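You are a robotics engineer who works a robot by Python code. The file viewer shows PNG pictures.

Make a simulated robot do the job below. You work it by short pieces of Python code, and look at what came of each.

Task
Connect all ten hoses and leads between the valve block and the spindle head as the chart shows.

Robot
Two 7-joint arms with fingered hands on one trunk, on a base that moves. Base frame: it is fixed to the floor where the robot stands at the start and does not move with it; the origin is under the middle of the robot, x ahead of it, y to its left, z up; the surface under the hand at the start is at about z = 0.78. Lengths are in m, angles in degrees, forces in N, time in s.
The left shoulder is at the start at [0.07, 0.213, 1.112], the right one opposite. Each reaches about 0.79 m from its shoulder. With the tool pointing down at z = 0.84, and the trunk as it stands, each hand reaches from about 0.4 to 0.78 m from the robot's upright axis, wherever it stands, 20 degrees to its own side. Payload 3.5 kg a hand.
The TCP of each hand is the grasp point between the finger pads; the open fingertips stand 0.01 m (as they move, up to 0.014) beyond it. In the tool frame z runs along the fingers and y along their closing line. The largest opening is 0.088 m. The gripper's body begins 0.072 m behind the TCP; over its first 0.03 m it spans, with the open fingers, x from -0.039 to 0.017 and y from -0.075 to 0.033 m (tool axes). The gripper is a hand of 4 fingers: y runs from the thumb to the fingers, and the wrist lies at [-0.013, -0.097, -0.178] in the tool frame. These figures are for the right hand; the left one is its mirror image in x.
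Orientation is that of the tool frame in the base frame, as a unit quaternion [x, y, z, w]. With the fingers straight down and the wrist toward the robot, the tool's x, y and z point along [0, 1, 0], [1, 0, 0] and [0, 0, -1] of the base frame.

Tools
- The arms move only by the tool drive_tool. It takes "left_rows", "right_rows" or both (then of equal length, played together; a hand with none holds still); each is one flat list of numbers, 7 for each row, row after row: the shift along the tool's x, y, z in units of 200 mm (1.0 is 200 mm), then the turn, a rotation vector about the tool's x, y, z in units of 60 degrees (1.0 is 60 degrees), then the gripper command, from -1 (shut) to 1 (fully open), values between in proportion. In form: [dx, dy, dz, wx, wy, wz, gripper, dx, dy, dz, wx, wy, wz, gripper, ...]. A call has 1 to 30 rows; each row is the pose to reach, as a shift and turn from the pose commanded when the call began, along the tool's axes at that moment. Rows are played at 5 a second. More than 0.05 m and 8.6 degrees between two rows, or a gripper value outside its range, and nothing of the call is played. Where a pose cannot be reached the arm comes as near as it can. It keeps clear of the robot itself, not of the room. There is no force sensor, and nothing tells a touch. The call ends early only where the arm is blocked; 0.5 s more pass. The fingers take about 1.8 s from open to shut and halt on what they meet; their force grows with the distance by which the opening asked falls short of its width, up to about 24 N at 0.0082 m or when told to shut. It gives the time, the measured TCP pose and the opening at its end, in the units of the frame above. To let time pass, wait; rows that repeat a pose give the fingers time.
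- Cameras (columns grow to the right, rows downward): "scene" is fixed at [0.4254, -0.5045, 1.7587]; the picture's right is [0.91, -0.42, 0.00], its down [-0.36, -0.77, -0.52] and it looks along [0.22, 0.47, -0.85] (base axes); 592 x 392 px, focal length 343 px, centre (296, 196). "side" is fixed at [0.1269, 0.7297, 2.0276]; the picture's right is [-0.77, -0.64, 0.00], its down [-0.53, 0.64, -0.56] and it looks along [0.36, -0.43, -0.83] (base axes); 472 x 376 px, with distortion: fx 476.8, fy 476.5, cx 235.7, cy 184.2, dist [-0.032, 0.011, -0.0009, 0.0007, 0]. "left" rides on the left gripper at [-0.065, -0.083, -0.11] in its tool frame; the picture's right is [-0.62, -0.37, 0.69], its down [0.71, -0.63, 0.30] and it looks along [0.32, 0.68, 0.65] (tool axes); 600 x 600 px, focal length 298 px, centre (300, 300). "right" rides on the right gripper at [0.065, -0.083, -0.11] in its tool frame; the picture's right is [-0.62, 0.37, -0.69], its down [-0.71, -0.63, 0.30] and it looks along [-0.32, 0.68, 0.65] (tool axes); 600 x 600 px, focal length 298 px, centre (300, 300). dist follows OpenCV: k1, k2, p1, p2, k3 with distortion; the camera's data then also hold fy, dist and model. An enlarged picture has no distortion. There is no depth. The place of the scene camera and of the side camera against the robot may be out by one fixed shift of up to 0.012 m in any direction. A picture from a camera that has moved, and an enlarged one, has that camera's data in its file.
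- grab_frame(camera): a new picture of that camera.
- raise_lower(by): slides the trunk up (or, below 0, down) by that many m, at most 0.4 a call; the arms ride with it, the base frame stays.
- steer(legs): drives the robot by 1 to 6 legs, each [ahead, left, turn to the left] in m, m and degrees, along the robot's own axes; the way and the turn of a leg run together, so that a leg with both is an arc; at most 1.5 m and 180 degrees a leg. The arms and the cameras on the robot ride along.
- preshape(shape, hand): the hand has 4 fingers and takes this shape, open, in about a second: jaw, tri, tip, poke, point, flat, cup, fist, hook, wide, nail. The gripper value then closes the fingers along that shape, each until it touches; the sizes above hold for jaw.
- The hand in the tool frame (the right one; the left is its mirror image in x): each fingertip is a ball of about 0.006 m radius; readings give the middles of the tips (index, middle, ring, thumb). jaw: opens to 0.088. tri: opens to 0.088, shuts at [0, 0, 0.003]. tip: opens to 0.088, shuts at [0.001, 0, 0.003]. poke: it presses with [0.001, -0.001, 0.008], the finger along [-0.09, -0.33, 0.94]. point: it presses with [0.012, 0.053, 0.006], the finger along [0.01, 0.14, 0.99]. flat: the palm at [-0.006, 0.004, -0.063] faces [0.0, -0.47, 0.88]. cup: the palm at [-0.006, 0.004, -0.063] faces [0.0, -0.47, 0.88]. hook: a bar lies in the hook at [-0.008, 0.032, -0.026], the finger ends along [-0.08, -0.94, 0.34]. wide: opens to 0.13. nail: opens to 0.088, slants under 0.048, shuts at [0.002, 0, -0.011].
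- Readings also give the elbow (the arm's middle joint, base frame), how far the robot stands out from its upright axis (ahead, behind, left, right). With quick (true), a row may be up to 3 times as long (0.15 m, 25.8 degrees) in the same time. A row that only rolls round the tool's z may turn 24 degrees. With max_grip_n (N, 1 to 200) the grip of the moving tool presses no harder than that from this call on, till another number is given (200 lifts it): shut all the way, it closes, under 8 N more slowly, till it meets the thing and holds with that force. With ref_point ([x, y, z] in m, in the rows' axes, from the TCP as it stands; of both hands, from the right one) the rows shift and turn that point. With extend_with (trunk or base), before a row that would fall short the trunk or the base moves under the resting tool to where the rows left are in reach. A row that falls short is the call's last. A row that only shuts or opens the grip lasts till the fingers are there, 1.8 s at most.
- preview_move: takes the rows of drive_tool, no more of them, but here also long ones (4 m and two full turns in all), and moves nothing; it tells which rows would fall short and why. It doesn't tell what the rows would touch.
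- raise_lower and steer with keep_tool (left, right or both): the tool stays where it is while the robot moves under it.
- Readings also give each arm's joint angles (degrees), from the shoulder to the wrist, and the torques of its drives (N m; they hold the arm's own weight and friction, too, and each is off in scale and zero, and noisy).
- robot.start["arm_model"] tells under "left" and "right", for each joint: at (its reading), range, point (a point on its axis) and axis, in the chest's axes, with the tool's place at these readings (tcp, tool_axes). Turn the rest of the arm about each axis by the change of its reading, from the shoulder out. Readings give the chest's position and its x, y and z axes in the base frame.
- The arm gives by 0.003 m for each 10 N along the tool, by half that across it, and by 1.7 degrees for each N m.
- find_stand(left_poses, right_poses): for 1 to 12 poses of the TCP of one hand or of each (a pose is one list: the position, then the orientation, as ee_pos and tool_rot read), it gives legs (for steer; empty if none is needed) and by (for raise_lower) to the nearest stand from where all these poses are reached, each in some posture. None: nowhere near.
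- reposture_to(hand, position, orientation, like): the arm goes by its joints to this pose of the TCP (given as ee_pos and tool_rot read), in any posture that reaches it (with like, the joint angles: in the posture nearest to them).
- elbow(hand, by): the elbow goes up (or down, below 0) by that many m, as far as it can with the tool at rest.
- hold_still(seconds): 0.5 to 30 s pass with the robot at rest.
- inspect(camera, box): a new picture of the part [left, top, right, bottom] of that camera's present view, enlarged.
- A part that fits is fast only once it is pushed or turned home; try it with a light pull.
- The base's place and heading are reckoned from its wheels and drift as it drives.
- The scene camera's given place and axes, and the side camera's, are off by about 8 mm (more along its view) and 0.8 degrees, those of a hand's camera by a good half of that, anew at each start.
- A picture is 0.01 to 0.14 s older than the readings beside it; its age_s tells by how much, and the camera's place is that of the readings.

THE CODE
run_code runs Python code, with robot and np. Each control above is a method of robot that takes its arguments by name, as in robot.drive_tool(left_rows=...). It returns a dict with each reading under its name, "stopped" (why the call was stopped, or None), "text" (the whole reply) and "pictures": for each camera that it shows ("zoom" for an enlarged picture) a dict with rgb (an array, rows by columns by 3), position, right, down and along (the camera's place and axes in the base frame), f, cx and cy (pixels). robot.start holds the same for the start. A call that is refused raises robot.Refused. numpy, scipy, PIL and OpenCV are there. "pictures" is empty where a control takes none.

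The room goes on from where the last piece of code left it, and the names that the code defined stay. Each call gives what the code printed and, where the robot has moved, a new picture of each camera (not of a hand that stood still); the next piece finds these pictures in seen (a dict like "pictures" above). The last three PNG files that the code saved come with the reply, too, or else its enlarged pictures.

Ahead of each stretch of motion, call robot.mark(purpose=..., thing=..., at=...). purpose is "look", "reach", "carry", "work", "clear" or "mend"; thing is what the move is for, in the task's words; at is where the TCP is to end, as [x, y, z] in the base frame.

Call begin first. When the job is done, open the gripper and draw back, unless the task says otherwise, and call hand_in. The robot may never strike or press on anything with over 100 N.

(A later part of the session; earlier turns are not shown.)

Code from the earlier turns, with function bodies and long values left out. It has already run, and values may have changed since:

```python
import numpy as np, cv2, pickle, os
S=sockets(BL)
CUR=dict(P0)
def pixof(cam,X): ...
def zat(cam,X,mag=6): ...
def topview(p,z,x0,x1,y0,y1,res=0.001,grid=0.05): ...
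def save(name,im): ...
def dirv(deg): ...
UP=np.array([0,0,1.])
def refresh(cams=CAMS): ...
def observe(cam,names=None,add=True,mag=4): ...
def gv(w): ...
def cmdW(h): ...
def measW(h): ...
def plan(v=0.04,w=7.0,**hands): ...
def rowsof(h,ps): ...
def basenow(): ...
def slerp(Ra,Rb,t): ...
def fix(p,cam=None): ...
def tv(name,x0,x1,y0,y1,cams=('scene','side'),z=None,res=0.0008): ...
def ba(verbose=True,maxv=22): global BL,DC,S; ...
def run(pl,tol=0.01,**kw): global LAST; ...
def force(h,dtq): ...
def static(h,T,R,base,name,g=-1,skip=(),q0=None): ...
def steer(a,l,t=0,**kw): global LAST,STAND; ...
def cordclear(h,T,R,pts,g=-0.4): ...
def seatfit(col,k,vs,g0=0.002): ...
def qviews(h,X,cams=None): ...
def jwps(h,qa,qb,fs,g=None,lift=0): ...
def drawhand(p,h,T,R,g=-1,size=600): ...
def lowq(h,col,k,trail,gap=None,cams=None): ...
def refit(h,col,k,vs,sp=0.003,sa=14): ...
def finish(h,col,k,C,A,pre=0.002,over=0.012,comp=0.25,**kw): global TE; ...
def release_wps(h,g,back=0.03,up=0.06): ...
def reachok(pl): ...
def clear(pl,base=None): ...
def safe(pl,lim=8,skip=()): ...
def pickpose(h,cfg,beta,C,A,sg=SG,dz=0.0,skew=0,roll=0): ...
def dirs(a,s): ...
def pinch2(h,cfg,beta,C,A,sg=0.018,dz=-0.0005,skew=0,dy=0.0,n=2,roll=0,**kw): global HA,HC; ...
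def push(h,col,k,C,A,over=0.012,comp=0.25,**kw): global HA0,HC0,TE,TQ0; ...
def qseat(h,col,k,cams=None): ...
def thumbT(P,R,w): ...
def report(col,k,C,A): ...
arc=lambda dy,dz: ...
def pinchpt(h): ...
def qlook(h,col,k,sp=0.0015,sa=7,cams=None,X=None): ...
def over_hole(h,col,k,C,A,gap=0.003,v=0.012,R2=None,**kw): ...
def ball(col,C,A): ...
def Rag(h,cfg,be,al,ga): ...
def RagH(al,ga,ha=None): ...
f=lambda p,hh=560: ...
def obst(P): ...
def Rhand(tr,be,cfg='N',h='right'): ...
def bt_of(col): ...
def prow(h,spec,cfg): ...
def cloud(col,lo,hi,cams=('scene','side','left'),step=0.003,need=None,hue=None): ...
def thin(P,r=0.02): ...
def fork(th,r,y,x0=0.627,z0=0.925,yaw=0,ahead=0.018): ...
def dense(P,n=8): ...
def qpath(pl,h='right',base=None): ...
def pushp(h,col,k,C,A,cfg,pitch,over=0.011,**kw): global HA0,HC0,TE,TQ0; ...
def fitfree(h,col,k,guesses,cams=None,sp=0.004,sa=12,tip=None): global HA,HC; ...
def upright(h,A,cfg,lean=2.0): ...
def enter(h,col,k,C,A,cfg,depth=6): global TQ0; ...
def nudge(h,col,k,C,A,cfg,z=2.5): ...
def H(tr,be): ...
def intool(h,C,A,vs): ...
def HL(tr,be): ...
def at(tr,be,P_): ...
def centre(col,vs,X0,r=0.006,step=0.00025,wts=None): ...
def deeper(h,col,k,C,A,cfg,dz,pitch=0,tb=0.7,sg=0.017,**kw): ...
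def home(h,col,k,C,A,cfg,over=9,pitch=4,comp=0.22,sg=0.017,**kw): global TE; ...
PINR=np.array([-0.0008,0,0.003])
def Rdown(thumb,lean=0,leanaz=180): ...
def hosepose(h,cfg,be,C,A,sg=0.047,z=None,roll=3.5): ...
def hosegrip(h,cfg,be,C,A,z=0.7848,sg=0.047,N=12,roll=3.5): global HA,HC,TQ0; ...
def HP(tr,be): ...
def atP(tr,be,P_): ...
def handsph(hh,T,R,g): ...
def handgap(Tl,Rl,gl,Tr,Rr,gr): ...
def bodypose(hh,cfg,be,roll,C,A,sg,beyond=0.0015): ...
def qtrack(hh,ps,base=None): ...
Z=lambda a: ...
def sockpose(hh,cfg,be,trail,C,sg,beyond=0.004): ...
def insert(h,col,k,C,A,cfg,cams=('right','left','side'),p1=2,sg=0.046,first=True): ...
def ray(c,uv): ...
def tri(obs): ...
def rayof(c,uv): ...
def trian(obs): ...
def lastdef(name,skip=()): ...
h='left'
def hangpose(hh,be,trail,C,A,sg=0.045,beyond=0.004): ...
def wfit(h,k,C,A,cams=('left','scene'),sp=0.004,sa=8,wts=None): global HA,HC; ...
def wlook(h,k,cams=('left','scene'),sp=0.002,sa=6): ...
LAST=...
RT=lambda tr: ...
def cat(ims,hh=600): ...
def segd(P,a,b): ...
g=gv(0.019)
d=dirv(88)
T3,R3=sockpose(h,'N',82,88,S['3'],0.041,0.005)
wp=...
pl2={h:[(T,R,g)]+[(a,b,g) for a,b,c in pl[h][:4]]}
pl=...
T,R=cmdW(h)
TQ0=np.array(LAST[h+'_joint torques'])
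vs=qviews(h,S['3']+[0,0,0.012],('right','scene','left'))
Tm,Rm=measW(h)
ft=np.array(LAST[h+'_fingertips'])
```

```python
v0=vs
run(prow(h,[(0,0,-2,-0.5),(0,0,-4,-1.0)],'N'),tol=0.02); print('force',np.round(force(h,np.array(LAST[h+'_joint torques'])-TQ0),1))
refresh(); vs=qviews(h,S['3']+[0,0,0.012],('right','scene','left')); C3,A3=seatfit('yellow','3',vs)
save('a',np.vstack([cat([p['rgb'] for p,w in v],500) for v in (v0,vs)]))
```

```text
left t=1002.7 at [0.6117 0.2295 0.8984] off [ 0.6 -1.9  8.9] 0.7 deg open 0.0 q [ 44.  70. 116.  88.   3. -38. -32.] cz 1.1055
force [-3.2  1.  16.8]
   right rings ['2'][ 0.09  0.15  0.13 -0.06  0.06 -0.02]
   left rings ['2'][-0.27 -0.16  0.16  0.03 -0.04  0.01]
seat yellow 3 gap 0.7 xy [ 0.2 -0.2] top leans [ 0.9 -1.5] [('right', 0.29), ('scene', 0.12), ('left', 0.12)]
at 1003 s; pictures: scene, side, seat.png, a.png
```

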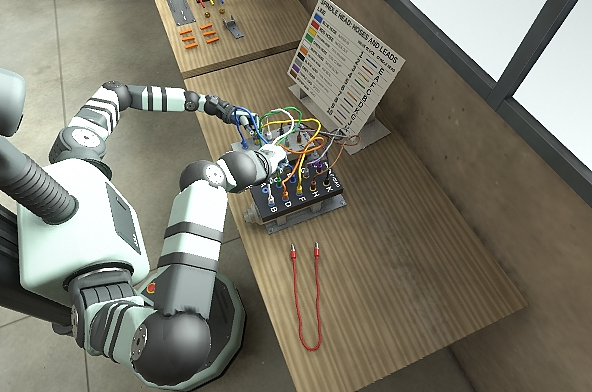

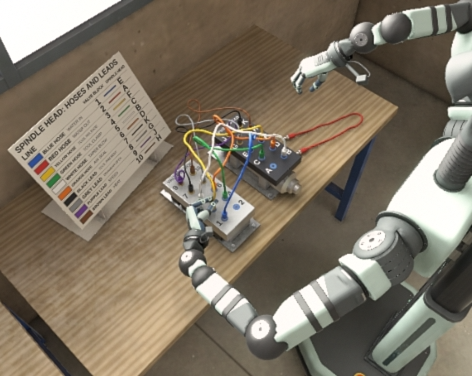

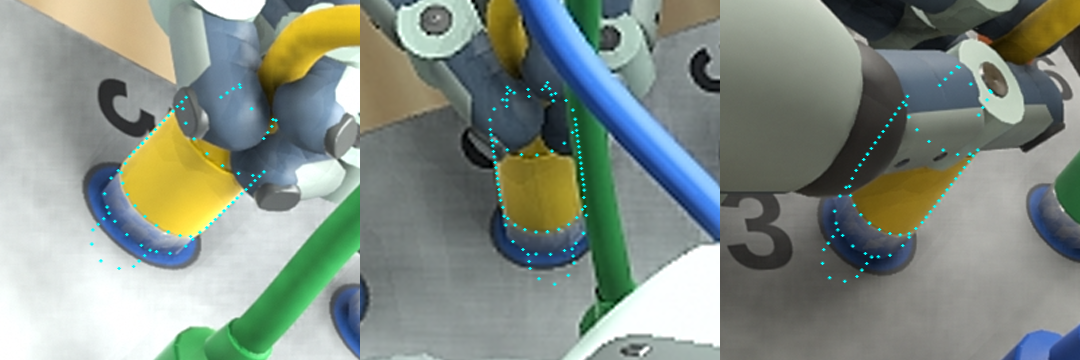

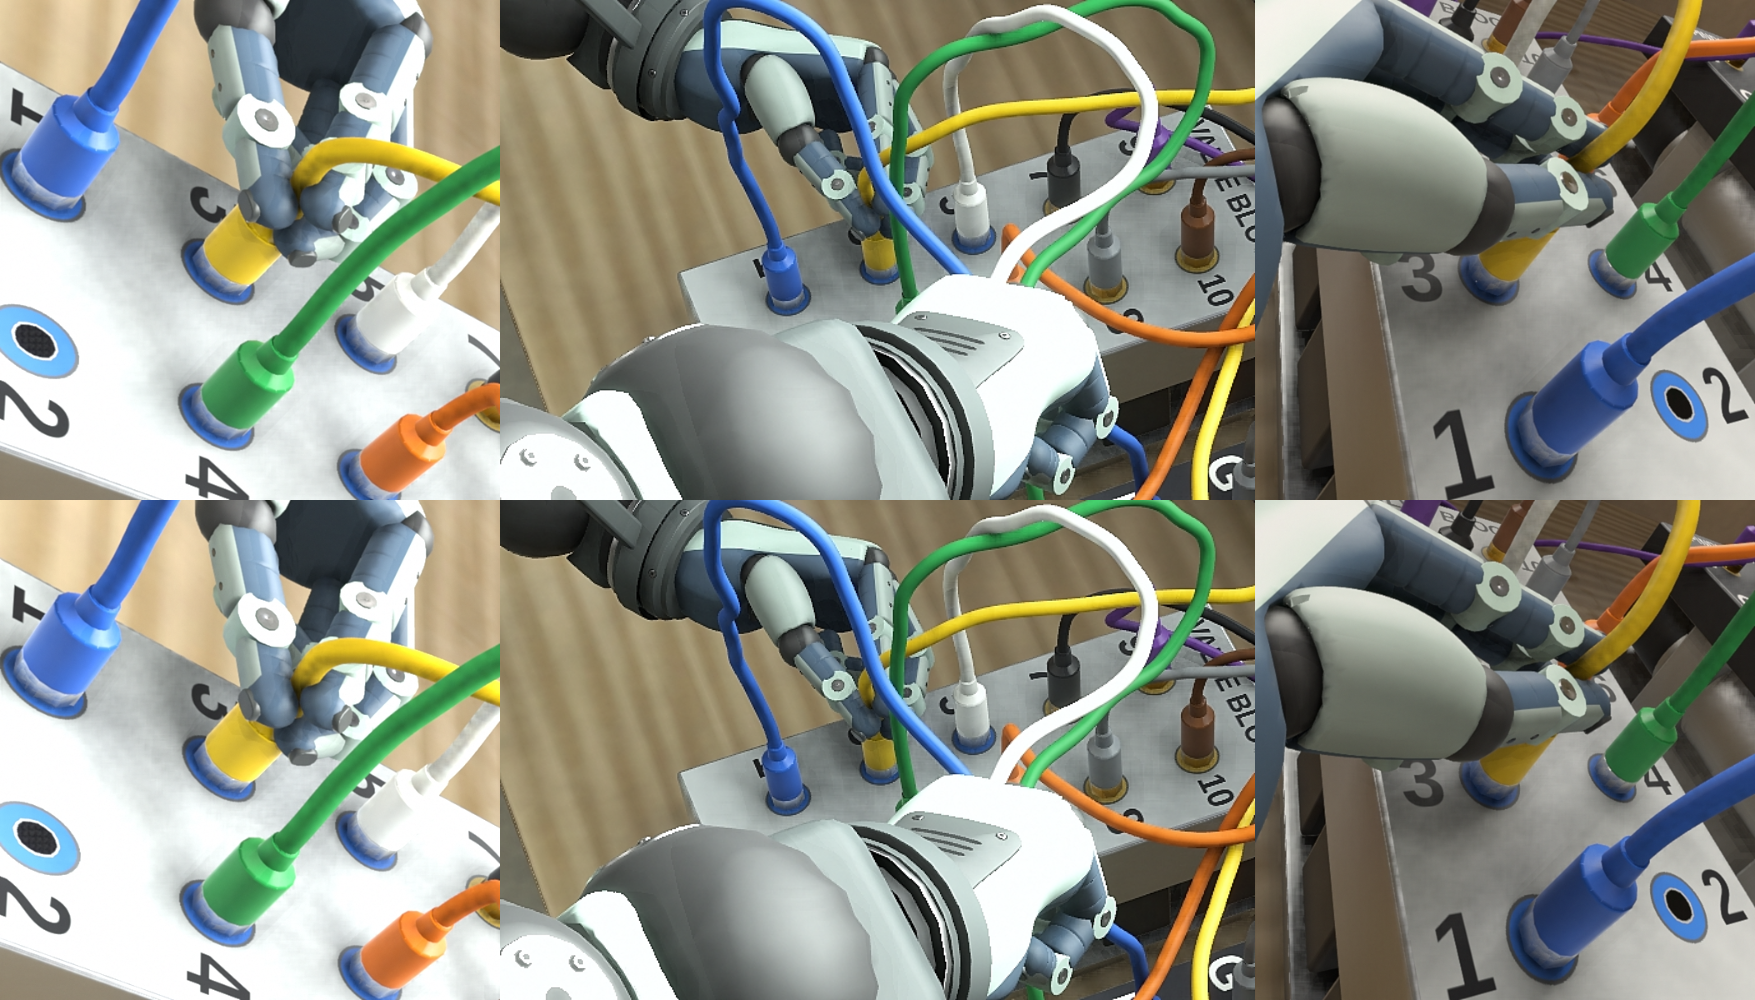

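```python
refresh()
tv('a',0.36,0.70,-0.50,-0.08,cams=('scene','side'),z=0.783,res=0.0005)
Pb=cloud('blue',(0.48,0.0,0.91),(0.68,0.27,1.14),cams=('side','scene','right'))
print(np.round(sorted(thin(Pb,0.025).tolist(),key=lambda p:p[1]),3).tolist())
```

```text
[[0.645, 0.023, 0.918], [0.643, 0.024, 0.947], [0.639, 0.025, 0.969], [0.6, 0.077, 1.034], [0.592, 0.082, 1.047], [0.582, 0.1, 1.068], [0.577, 0.108, 1.092], [0.585, 0.111, 1.063], [0.572, 0.119, 1.112], [0.56, 0.136, 1.128], [0.55, 0.142, 1.125], [0.547, 0.158, 1.104], [0.547, 0.171, 1.066], [0.55, 0.187, 1.031], [0.552, 0.203, 1.005], [0.555, 0.215, 0.98], [0.559, 0.227, 0.955], [0.563, 0.232, 0.925], [0.565, 0.238, 0.911]]
at 1003 s; pictures: a.png
```

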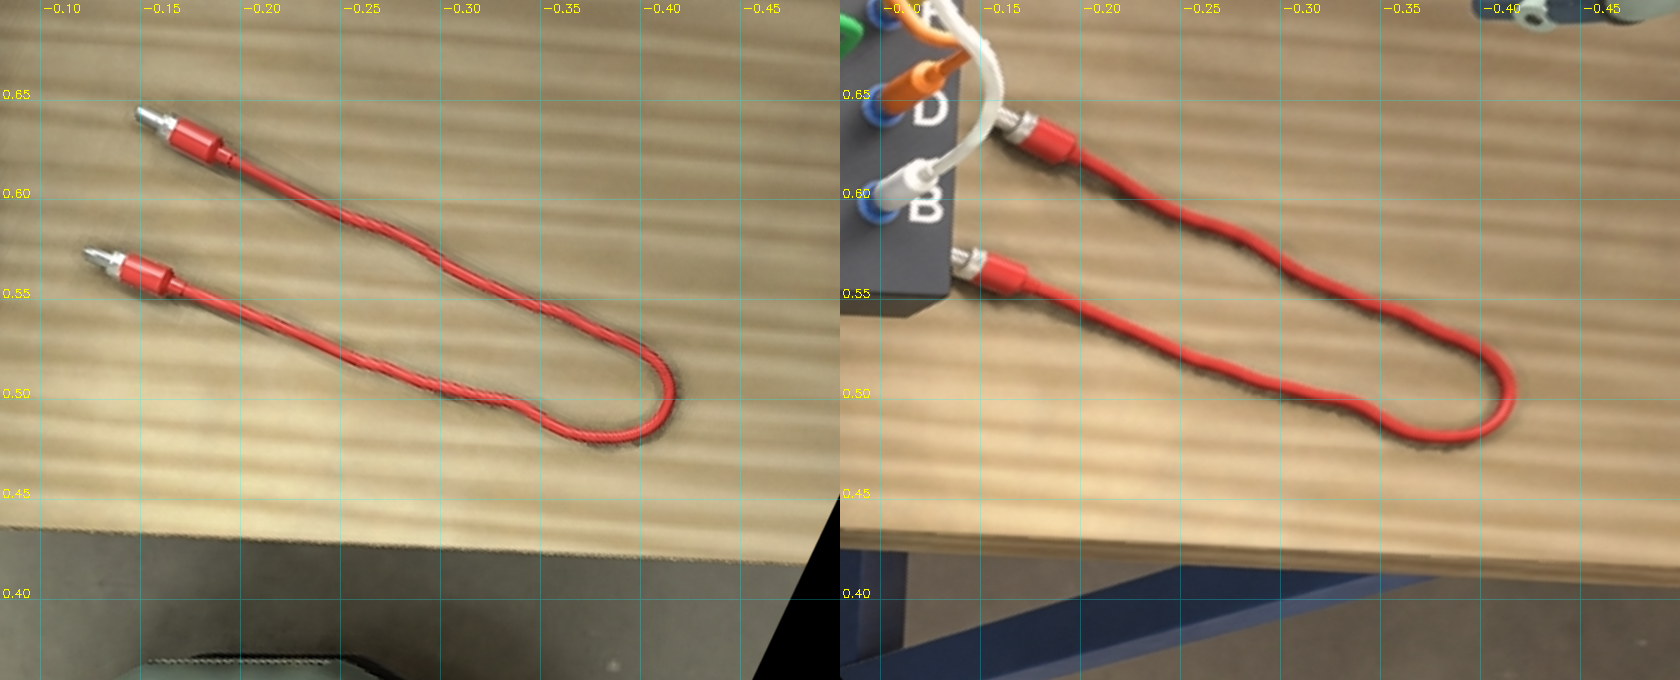

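```python
def stat_all(b):
    print('base',b)
    q=None
    for nm,T_,R_ in (('R1',[0.494,-0.412,0.79],Rdown(243)),('R2',[0.395,-0.447,0.78],Rdown(228)),('R3',[0.53,-0.22,1.12],Rdown(215,8)),('R4',[0.48,0.0,1.19],Rdown(205,8)),('R5',[0.482,0.10,1.085],Rdown(205,8)),('R5b',[0.482,0.10,1.085],Rdown(190,12))):
        q=static('right',np.array(T_),R_,b,nm,q0=q if q is not None else np.array(LAST['right_joint angles']))
    q=np.array(LAST['left_joint angles'])
    for nm,tr,Cc in (('L0',120,[0.45,0.20,0.82]),('L1',135,[0.47,0.135,0.797]),('L1',150,[0.47,0.135,0.797]),('L2',145,S['2']),('L2',152,S['2']),('L3',140,[0.495,0.07,0.797]),('L3',125,[0.495,0.07,0.797]),('L4',130,S['A']),('L4',120,S['A'])):
        T_,R_=hangpose('left',76,tr,np.array(Cc),-UP,0.0445,0.005); q=static('left',T_,R_,b,'%s %d'%(nm,tr),q0=q)
for b in ([0.0,-0.06,0.3,1.105],[-0.03,-0.08,0.3,1.105]): stat_all(b)
print({k:LAST[k] for k in LAST if 'stand' in k or 'out' in k or 'ahead' in k})
```

```text
base [0.0, -0.06, 0.3, 1.105]
R1                     [ 110   62   39   84   25  -34 -118] e 0.000 m 54 {}
R2                     [ 119   92   42  105   41  -15 -122] e 0.000 m 39 {'table': (21, 'mdip')}
R3                     [142  44  65 101  56 -17 -59] e 0.000 m 28 {}
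R4                     [151   5  73  86  60 -22 -24] e 0.000 m 19 {}
R5                     [139 -11  74  81  59  -9 -15] e 0.000 m 12 {}
R5b                    [145 -19  70  80  63  -9   3] e 0.000 m 4 {}
L0 120                 [ 27  85 100 122 -38   6 -37] e 0.000 m 22 {}
L1 135                 [ 23  62  99 125 -57  31 -62] e 0.000 m 19 {}
L1 150                 [  1  40 125 126 -67  33 -92] e 0.000 m 17 {}
L2 145                 [ 37  63 108 119 -38  46 -45] e 0.000 m 25 {'p1': (5, 'mpip')}
L2 152                 [ 40  57 102 118 -56  54 -58] e 0.000 m 26 {'p1': (8, 'mpip')}
L3 140                 [ 16  40 111 121 -62  37 -83] e 0.000 m 22 {}
L3 125                 [ 29  56 101 120 -42  30 -57] e 0.000 m 24 {}
L4 130                 [ 50  47 100 122 -33  54 -50] e 0.000 m 22 {}
L4 120                 [ 59  54  95 120 -16  41 -33] e 0.000 m 24 {}
base [-0.03, -0.08, 0.3, 1.105]
R1                     [ 106   56   41   79   22  -35 -114] e 0.000 m 58 {}
R2                     [ 118   83   38  103   33  -15 -115] e 0.000 m 41 {'table': (21, 'mdip')}
R3                     [141  37  62  94  51 -18 -59] e 0.000 m 29 {}
R4                     [149  -1  69  76  58 -24 -28] e 0.000 m 21 {}
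R5                     [137 -17  70  68  57 -12 -20] e 0.000 m 6 {}
R5b                    [140 -22  68  66  64 -10  -5] e 0.014 m 0 {}
L0 120                 [ 31  84 102 115 -32   4 -32] e 0.000 m 29 {}
L1 135                 [ 31  65  96 120 -50  31 -52] e 0.000 m 24 {}
L1 150                 [ 11  47 119 121 -65  38 -80] e 0.000 m 19 {}
L2 145                 [ 43  64 107 112 -29  43 -35] e 0.000 m 32 {'p1': (5, 'mpip')}
L2 152                 [ 49  60  98 112 -42  53 -42] e 0.000 m 32 {'p1': (8, 'mpip')}
L3 140                 [ 31  47  98 116 -61  41 -68] e 0.000 m 23 {}
L3 125                 [ 41  58  92 115 -39  28 -46] e 0.000 m 29 {}
L4 130                 [ 60  51  94 116 -23  50 -35] e 0.000 m 28 {}
L4 120                 [ 66  55  90 113 -13  35 -25] e 0.000 m 31 {}
{"left joints allow a turn about the tool's z of": [50.0, -90.0], 'stands out': [0.569, 0.265, 0.545, 0.439]}
at 1003 s; pictures: none, as the robot has not moved
```

```python
b=[0.0,-0.045,0.3,1.105]; stat_all(b)
off=np.r_[np.array(basenow()[:2])-b[:2],0]
seq=[('L0',120,[0.45,0.20,0.82]),('L1',140,[0.47,0.135,0.797]),('L2u',148,S['2']+[0,0,0.04]),('L2',148,S['2']),('L2b',140,[0.46,0.2,0.86]),('L3',135,[0.495,0.07,0.797]),('L3u',130,[0.495,0.07,0.93]),('L4',125,S['A'])]
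ps=[]
for nm,tr,Cc in seq:
    T_,R_=hangpose('left',76,tr,np.array(Cc),-UP,0.0445,0.005); ps.append((T_+off,R_,-1))
print(robot.preview_move(left_rows=rowsof('left',ps))['text'].split('\n')[0][:800])
ims=[topview(fix(zat('side',np.array([0.5,0.1,0.79]),4)),0.785,0.40,0.60,-0.08,0.30,0.0005,0.02),topview(fix(zat('right',np.array([0.5,0.1,0.79]),2)),0.785,0.40,0.60,-0.08,0.30,0.0005,0.02)]
save('a',np.hstack(ims))
```

```text
base [0.0, -0.045, 0.3, 1.105]
R1                     [ 110   63   38   81   25  -37 -120] e 0.000 m 52 {}
R2                     [ 119   92   42  102   42  -18 -124] e 0.000 m 42 {'table': (21, 'mdip')}
R3                     [143  46  65 101  56 -17 -62] e 0.000 m 27 {}
R4                     [151   8  73  89  61 -21 -25] e 0.000 m 19 {}
R5                     [140  -8  73  85  58  -8 -14] e 0.000 m 15 {}
R5b                    [145 -16  70  84  64  -7   3] e 0.000 m 7 {}
L0 120                 [ 27  83 100 124 -38   9 -39] e 0.000 m 20 {}
L1 135                 [ 22  59 100 125 -58  32 -66] e 0.000 m 19 {}
L1 150                 [  0  36 126 126 -67  32 -96] e 0.000 m 17 {}
L2 145                 [ 36  60 109 119 -41  48 -50] e 0.000 m 25 {'p1': (5, 'mpip')}
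L2 152                 [ 38  53 104 118 -59  55 -65] e 0.000 m 25 {'p1': (8, 'mpip')}
L3 140                 [ 14  36 114 120 -62  36 -87] e 0.000 m 22 {}
L3 125                 [ 27  53 103 120 -42  31 -60] e 0.000 m 24 {}
L4 130                 [ 49  44 101 121 -36  55 -54] e 0.000 m 23 {}
L4 120                 [ 57  52  97 120 -17  43 -35] e 0.000 m 24 {}
every row is in reach
at 1003 s; pictures: scene, side, a.png
```

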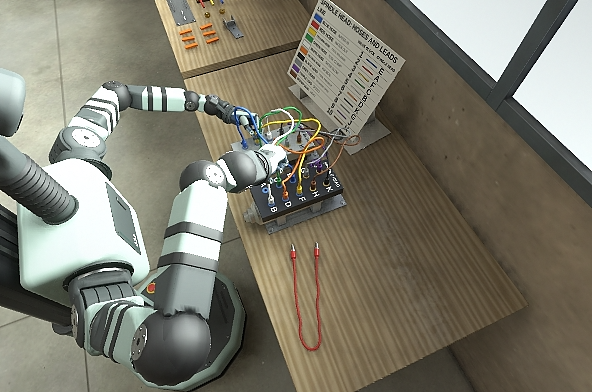

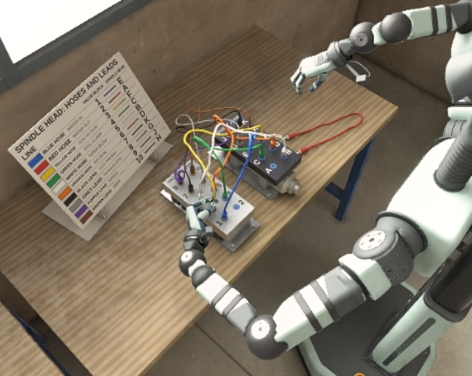

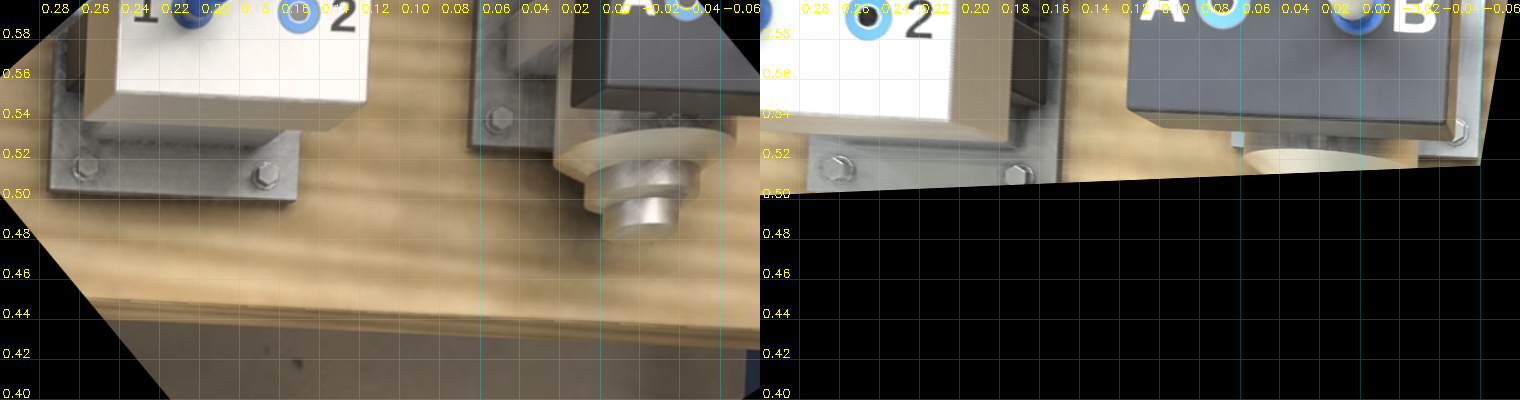

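```python
T,R=cmdW('left'); g=gv(0.019); d=dirv(88); Tu=T+[0,0,0.0125]
robot.mark(purpose='clear',thing='yellow plug in socket 3',at=[float(x) for x in Tu+0.03*d])
ok=run({'left':[(T+[0,0,0.006],R,-1),(Tu,R,-1),(Tu,R,g)]},max_grip_n=10)
Rw=HL(120,78)
wl=[(Tu+0.032*d+[0,0,0.003],R,g),(np.array([0.575,0.285,0.91]),slerp(R,Rw,0.35),g),(np.array([0.505,0.268,0.895]),Rw,g)]
wr=[(np.array([0.56,-0.22,1.06]),slerp(cmdW('right')[1],Rdown(243),0.4),gv(0.018)),(np.array([0.571,-0.372,0.87]),Rdown(243),gv(0.018))]
pl=plan(v=0.035,w=6,left=wl,right=wr); print(safe(pl,skip=('p3',)))
for r,(T_,R_,g_) in zip(clear(pl)['left'],pl['left']): print(np.round(T_,3),{k:(round(v[0]),v[1]) for k,v in r.items() if v[0]<15},cordclear('left',T_,R_,Pb,g_))
```

```text
left t=1004.2 at [0.6111 0.2313 0.9001] off [-0.  -0.1 -1.9] 0.4 deg open 0.0198 q [ 44.  71. 116.  89.   4. -37. -31.] cz 1.1057
left 13 rows; margin (17, 12) err 0.0000 end q [ 42.  94.  81. 127. -42.   1. -34.] {'valve': (20.9, 'rpip', 0), 'p5': (19.3, 'itip', 0), 'p3': (2.4, 'ttip', 0), 'p1': (17.6, 'tip', 0)}
right 13 rows; margin (26, 0) err 0.0000 end q [ 121.   64.   43.   86.   40.  -37. -120.] {}
True
[0.612 0.239 0.903] {'p3': (2, 'ttip')} {}
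[0.612 0.256 0.904] {'p3': (14, 'ttip')} {}
[0.611 0.268 0.906] {} {}
[0.601 0.277 0.908] {} {}
[0.587 0.283 0.909] {} {}
[0.574 0.285 0.91 ] {} {}
[0.562 0.285 0.91 ] {} {}
[0.551 0.284 0.908] {} {}
[0.54  0.283 0.906] {} {}
[0.529 0.28  0.903] {} {}
[0.517 0.275 0.9  ] {} {}
[0.508 0.27  0.896] {} {}
[0.505 0.268 0.895] {} {}
at 1004 s; pictures: scene, left, side
```

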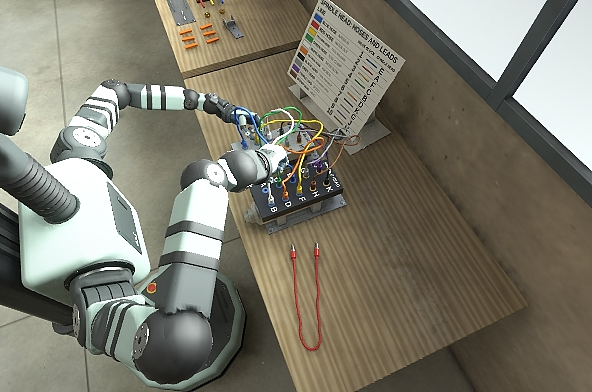

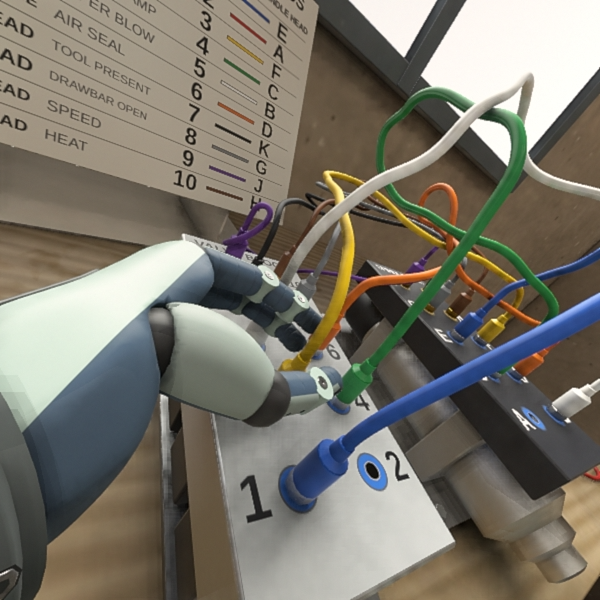

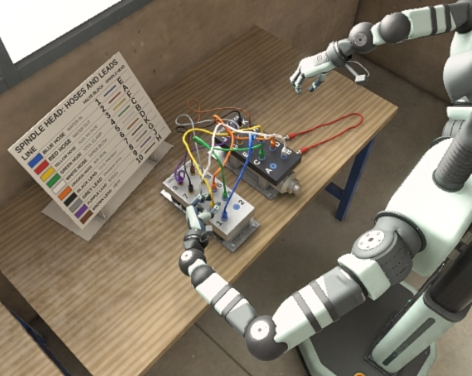

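```python
robot.mark(purpose='reach',thing='red hose',at=[0.494,-0.412,0.79])
if run(pl):
    refresh(); observe('left'); 
    steer(-0.077,-0.038)
    observe('left'); observe('right'); ba()
    print(cmdW('left')[0],cmdW('right')[0],basenow())
    tv('a',0.38,0.68,-0.50,-0.10,cams=('scene','side','right'),z=0.783,res=0.0006)
```

```text
left t=1008.0 at [0.5065 0.2696 0.8942] off [ 1.5  1.7 -0.8] 0.3 deg open 0.0198 q [ 23.  95.  99. 127. -43.   2. -34.] cz 1.1055
right t=1008.0 at [ 0.5736 -0.373   0.8706] off [ 2.6 -1.   0.6] 0.1 deg open 0.0176 q [ 123.   65.   43.   87.   41.  -37. -120.] cz 1.1055
left 2(1.8,-1.5)
None [0.0031, -0.0554, 0.3]
left 2(-1.5,0.2)
right 
ba: rms 0.17 valve shift [ 0. -0. -0.] z 0.8600937626380768 odo [ 1.25  2.31 -0.69] left [0.6 1.9 2.1]| right [ 1.6 -2.1  3.6] last [ 0.06 -0.02 -0.04  0.01  0.01  0.02]
[0.4276 0.2304 0.8937] [ 0.4944 -0.4094  0.8704] [0.0, -0.0552, 0.3, 1.1042]
at 1010 s; pictures: scene, right, left, side
```

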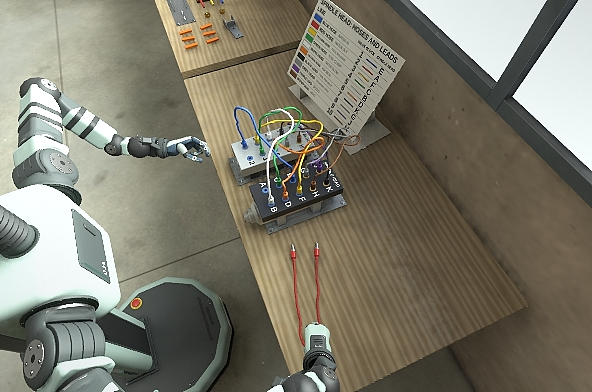

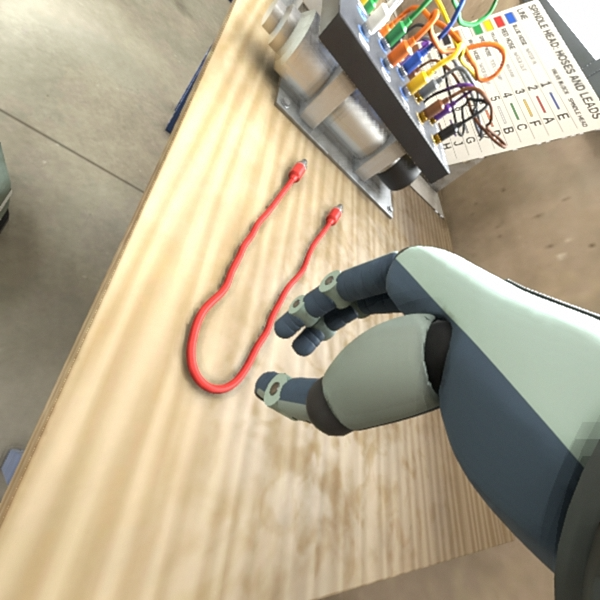

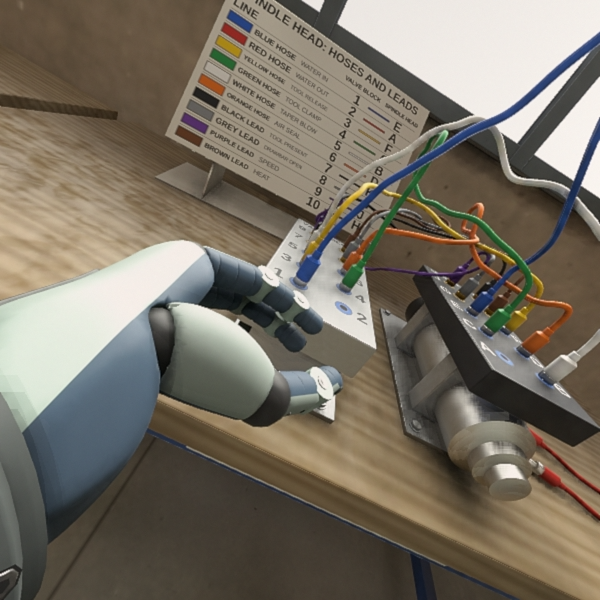

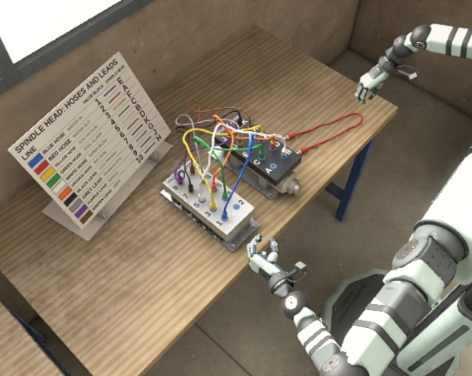

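```python
def tv2(name,X,r,cams,z,res=0.0003,grid=0.02,mag=None):
    ims=[]
    for c in cams:
        d=pixof(c,X)[1]; m=mag or float(np.clip(d*CUR[c]['rgb'].shape[0]/CUR[c]['f']/(2.6*r),1,6))
        ims.append(topview(fix(zat(c,X,m)),z,X[0]-r,X[0]+r,X[1]-r,X[1]+r,res,grid))
    save(name,np.hstack(ims))
tv2('u1',np.array([0.5,-0.39,0.783]),0.07,('right','side'),0.7827,res=0.00025)
```

```text
at 1010 s; pictures: u1.png
```

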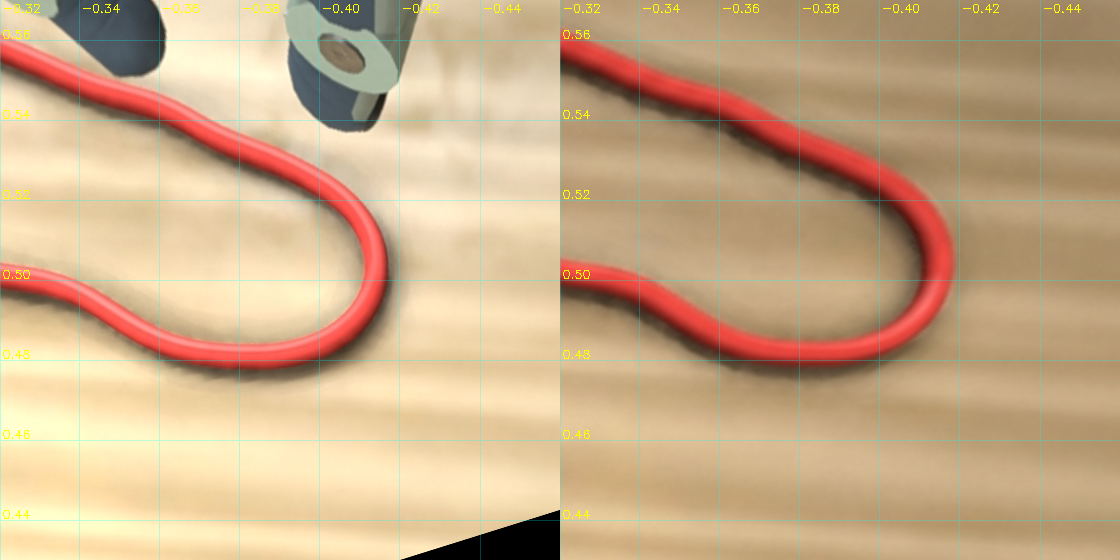

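```python
h='right'; PIN=PINR; g=gv(0.018)
P0=np.array([0.4935,-0.4115,0.7897])
pl=plan(v=0.025,w=6,right=[(P0+[0,0,0.02],Rdown(243),g),(P0,Rdown(243),g,0.012)])
if safe(pl,lim=0.5,skip=('table',)):
    robot.mark(purpose='reach',thing='bend of the red hose',at=[float(x) for x in P0]); run(pl)
refresh(); Tm,Rm=measW(h); ft=np.array(LAST[h+'_fingertips']); print(np.round((Tm+ft@Rm.T)*1000,1))
save('u1',zat('right',P0,2.5)['rgb'])
```

```text
right 6 rows; margin (46, 0) err 0.0000 end q [ 110.   62.   39.   83.   25.  -35. -118.] {'table': (0.8, 'itip', 5)}
right t=1011.1 at [ 0.492  -0.4112  0.7905] off [-1.5  0.3  0.8] 0.1 deg open 0.0176 q [ 109.   63.   42.   83.   27.  -34. -120.] cz 1.1042
[[ 492.4 -394.8  786.2]
 [ 504.8 -401.   787.3]
 [ 508.3 -427.1  836.1]
 [ 484.4 -425.   787.3]]
at 1011 s; pictures: scene, right, side, u1.png
```

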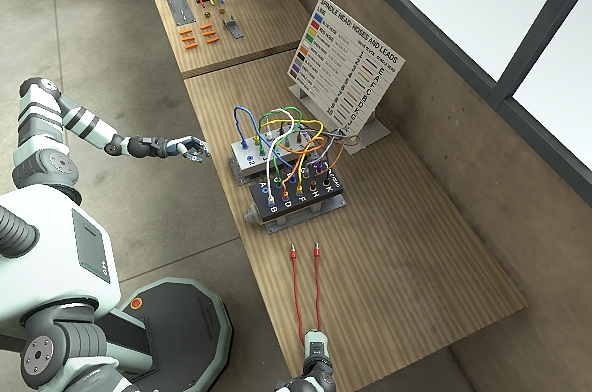

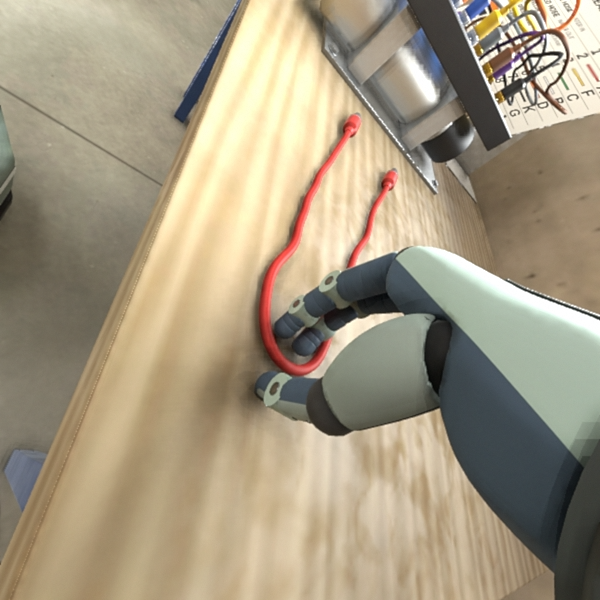

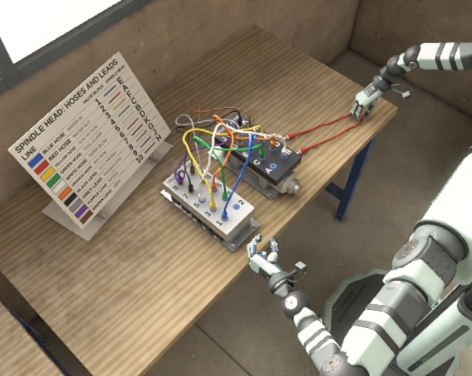

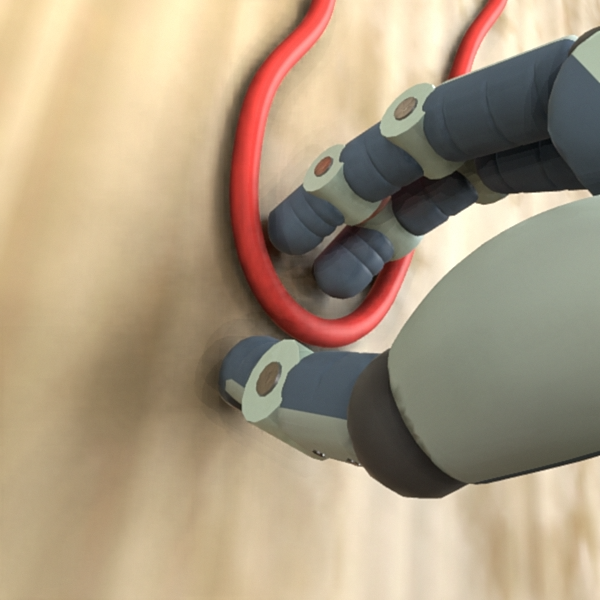

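```python
P1=np.array([0.391,-0.456,0.7895])
pl=plan(v=0.012,w=4,right=[(np.array([0.476,-0.425,0.7895]),Rdown(240),g),(P1,Rdown(228),g)])
if safe(pl,lim=0.3,skip=('table',)):
    robot.mark(purpose='work',thing='slide the bend of the red hose over the table edge',at=[float(x) for x in P1]); run(pl)
refresh(); Tm,Rm=measW(h); ft=np.array(LAST[h+'_fingertips']); print(np.round((Tm+ft@Rm.T)*1000,1))
save('u1',zat('right',P1,2.5)['rgb']); tv2('u2',P1+[0.02,0.02,0],0.06,('right','side'),0.7797,res=0.00025)
```

```text
right 11 rows; margin (39, 10) err 0.0000 end q [ 123.   93.   41.  103.   45.  -17. -125.] {'table': (0.6, 'itip', 1)}
right t=1013.7 at [ 0.3902 -0.457   0.79  ] off [-0.8 -1.1  0.5] 0.2 deg open 0.0188 q [ 125.   94.   40.  104.   47.  -17. -125.] cz 1.1047
[[ 395.3 -439.6  785.8]
 [ 405.3 -450.6  786.8]
 [ 401.7 -476.5  835.6]
 [ 379.5 -468.3  787.7]]
at 1014 s; pictures: scene, right, side, u1.png, u2.png
```

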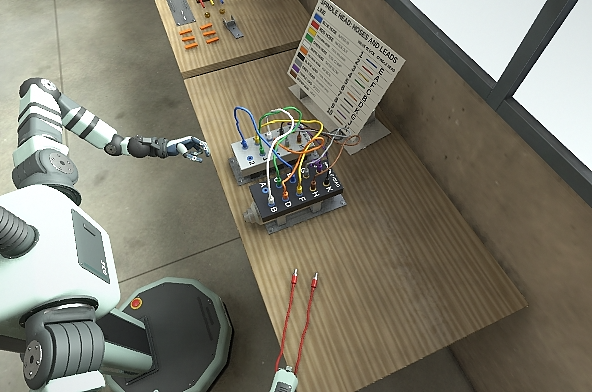

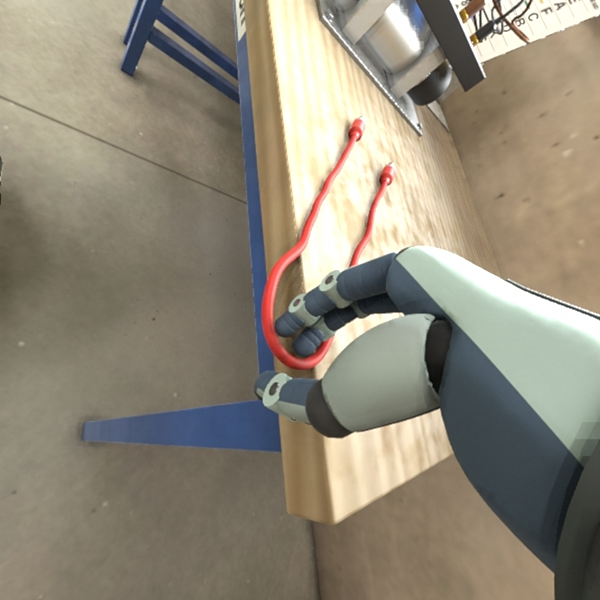

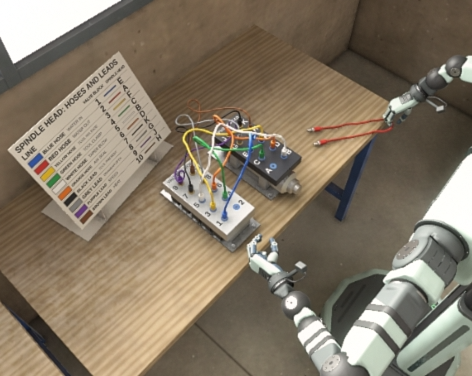

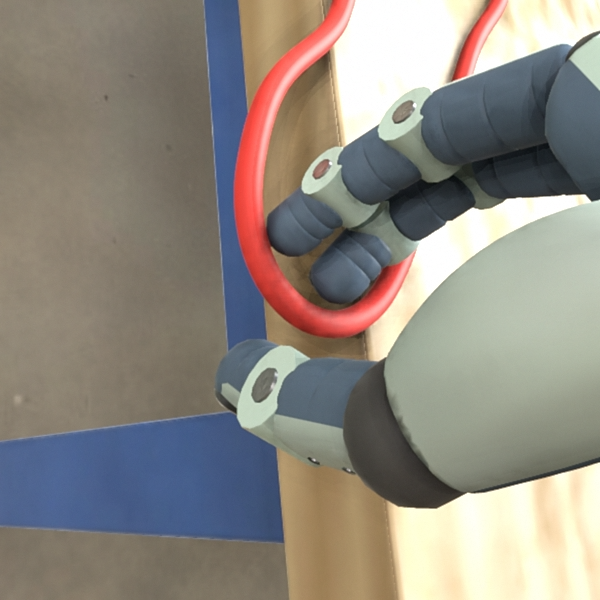

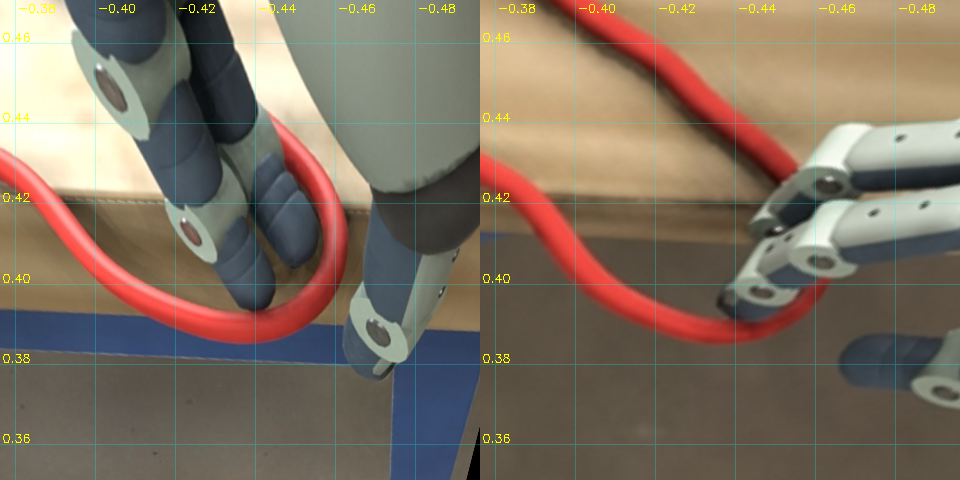

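```python
P2=np.array([0.3925,-0.4545,0.7798]); R=Rdown(228)
robot.mark(purpose='reach',thing='bend of the red hose',at=[float(x) for x in P2])
tq=np.array(LAST[h+'_joint torques'])
ok=run({h:[(P1+(P2-P1)*0.5,R,g),(P2,R,gv(0.016)),(P2,R,-1),(P2,R,-1)]},max_grip_n=12); print('force',np.round(force(h,np.array(LAST[h+'_joint torques'])-tq),1))
refresh(); Tm,Rm=measW(h); ft=np.array(LAST[h+'_fingertips']); print(np.round((Tm+ft@Rm.T)*1000,1),np.round(ft*1000,1))
save('u1',cat([zat('right',P2,3)['rgb'],zat('side',P2,6)['rgb']]))
tv('u2',0.38,0.68,-0.50,-0.10,cams=('scene','side'),z=0.785,res=0.0006)
```

```text
right t=1015.6 at [ 0.3917 -0.4549  0.7798] off [-0.8 -0.4  0. ] 0.2 deg open 0.0 q [ 124.   93.   38.  103.   43.  -17. -125.] cz 1.1047
force [-0.5 -0.1  1. ]
[[ 388.3 -446.8  775.9]
 [ 398.7 -457.5  775.5]
 [ 403.4 -472.9  827.1]
 [ 384.3 -462.5  775.9]] [[  7.9   3.7   3.9]
 [ -7.    2.8   4.3]
 [-20.9  -5.5 -47.3]
 [  0.4 -10.6   3.9]]
at 1016 s; pictures: scene, right, side, u1.png, u2.png
```

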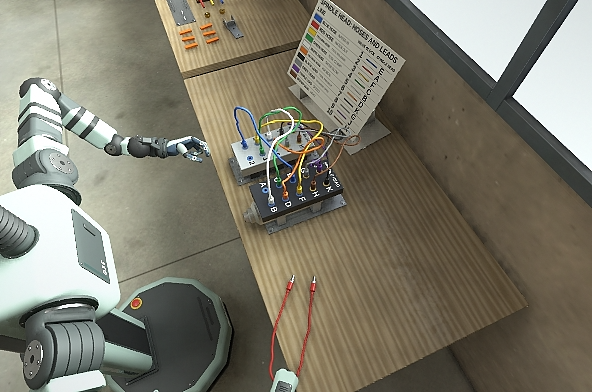

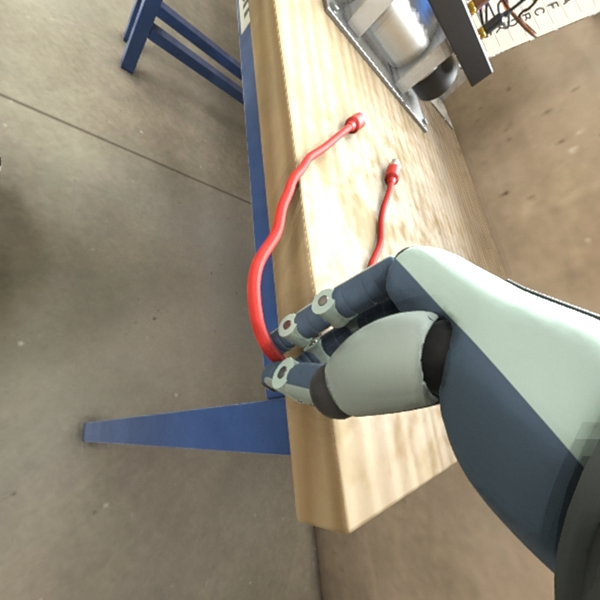

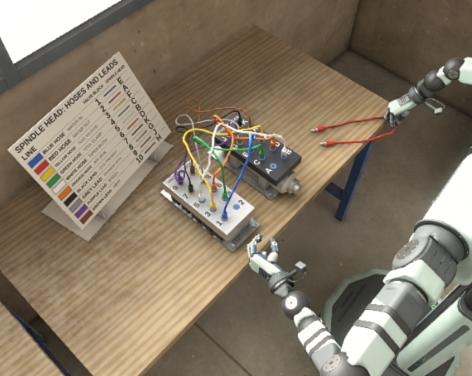

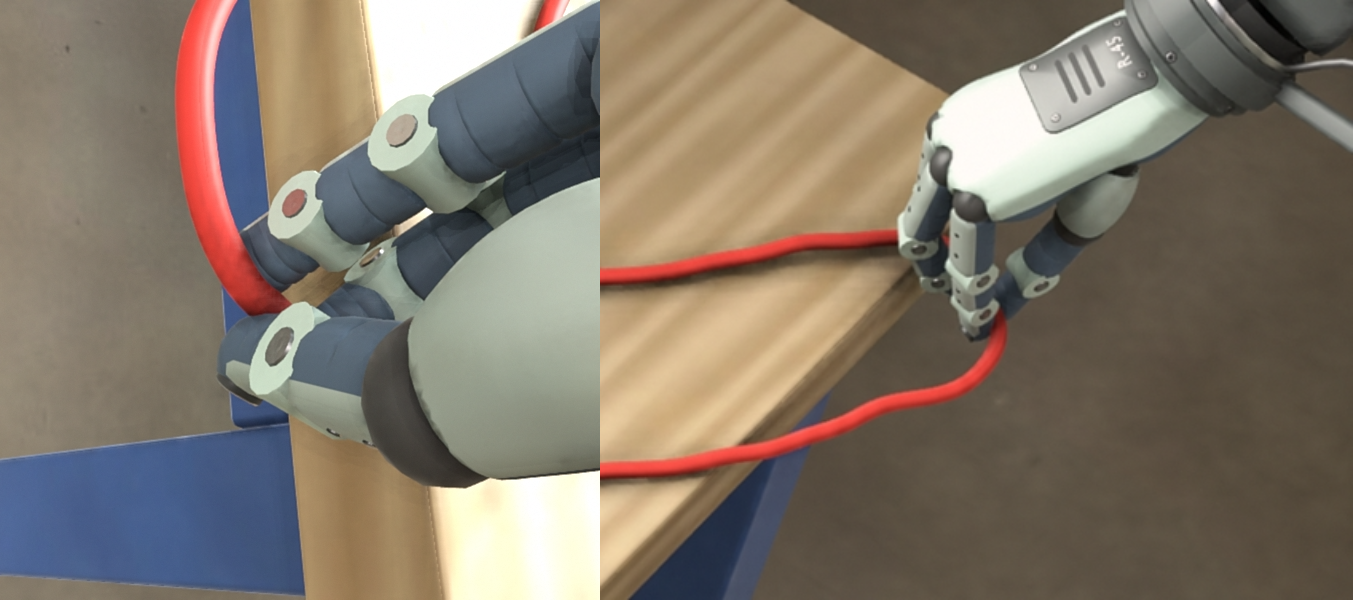

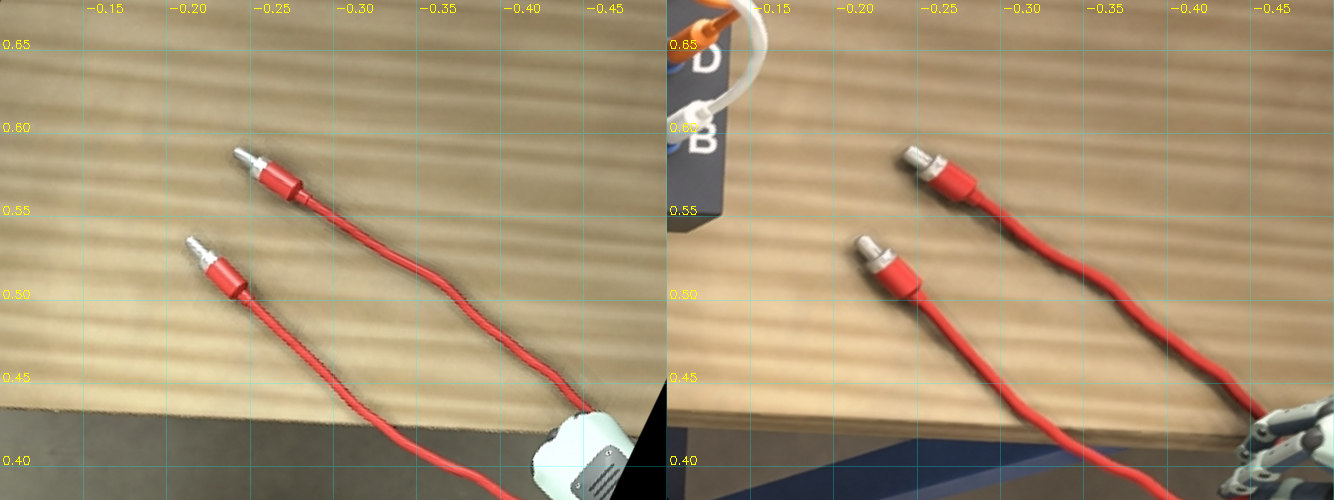

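```python
wr=[(np.array([0.396,-0.450,0.84]),Rdown(228),-1),(np.array([0.42,-0.42,0.94]),Rdown(226,2),-1),(np.array([0.475,-0.345,1.03]),Rdown(222,5),-1),(np.array([0.535,-0.262,1.075]),Rdown(215,8),-1)]
pl=plan(v=0.028,w=5,right=wr)
if safe(pl,lim=0,skip=('table',)):
    robot.mark(purpose='carry',thing='red hose',at=[0.49,0.115,1.085]); run(pl)
refresh(); ft=np.array(LAST[h+'_fingertips']); print(np.round(ft*1000,1))
X=np.array([0.55,-0.245,0.84])
save('u1',cat([zat('scene',X,3)['rgb'],zat('side',X+[0,0,0.08],2.5)['rgb'],zat('right',cmdW(h)[0],3)['rgb']]))
```

```text
right 16 rows; margin (17, 6) err 0.0000 end q [136.  52.  66. 103.  55. -13. -68.] {'table': (10.2, 'itip', 0)}
right t=1020.2 at [ 0.535  -0.2634  1.0767] off [-0.  -1.4  1.7] 0.3 deg open 0.0 q [136.  53.  67. 104.  56. -12. -68.] cz 1.1046
[[  6.8   1.3   3.5]
 [-10.2   0.4   3.4]
 [-20.8  -4.3 -55.5]
 [ -1.3  -9.4   3.2]]
at 1024 s; pictures: scene, right, side
```

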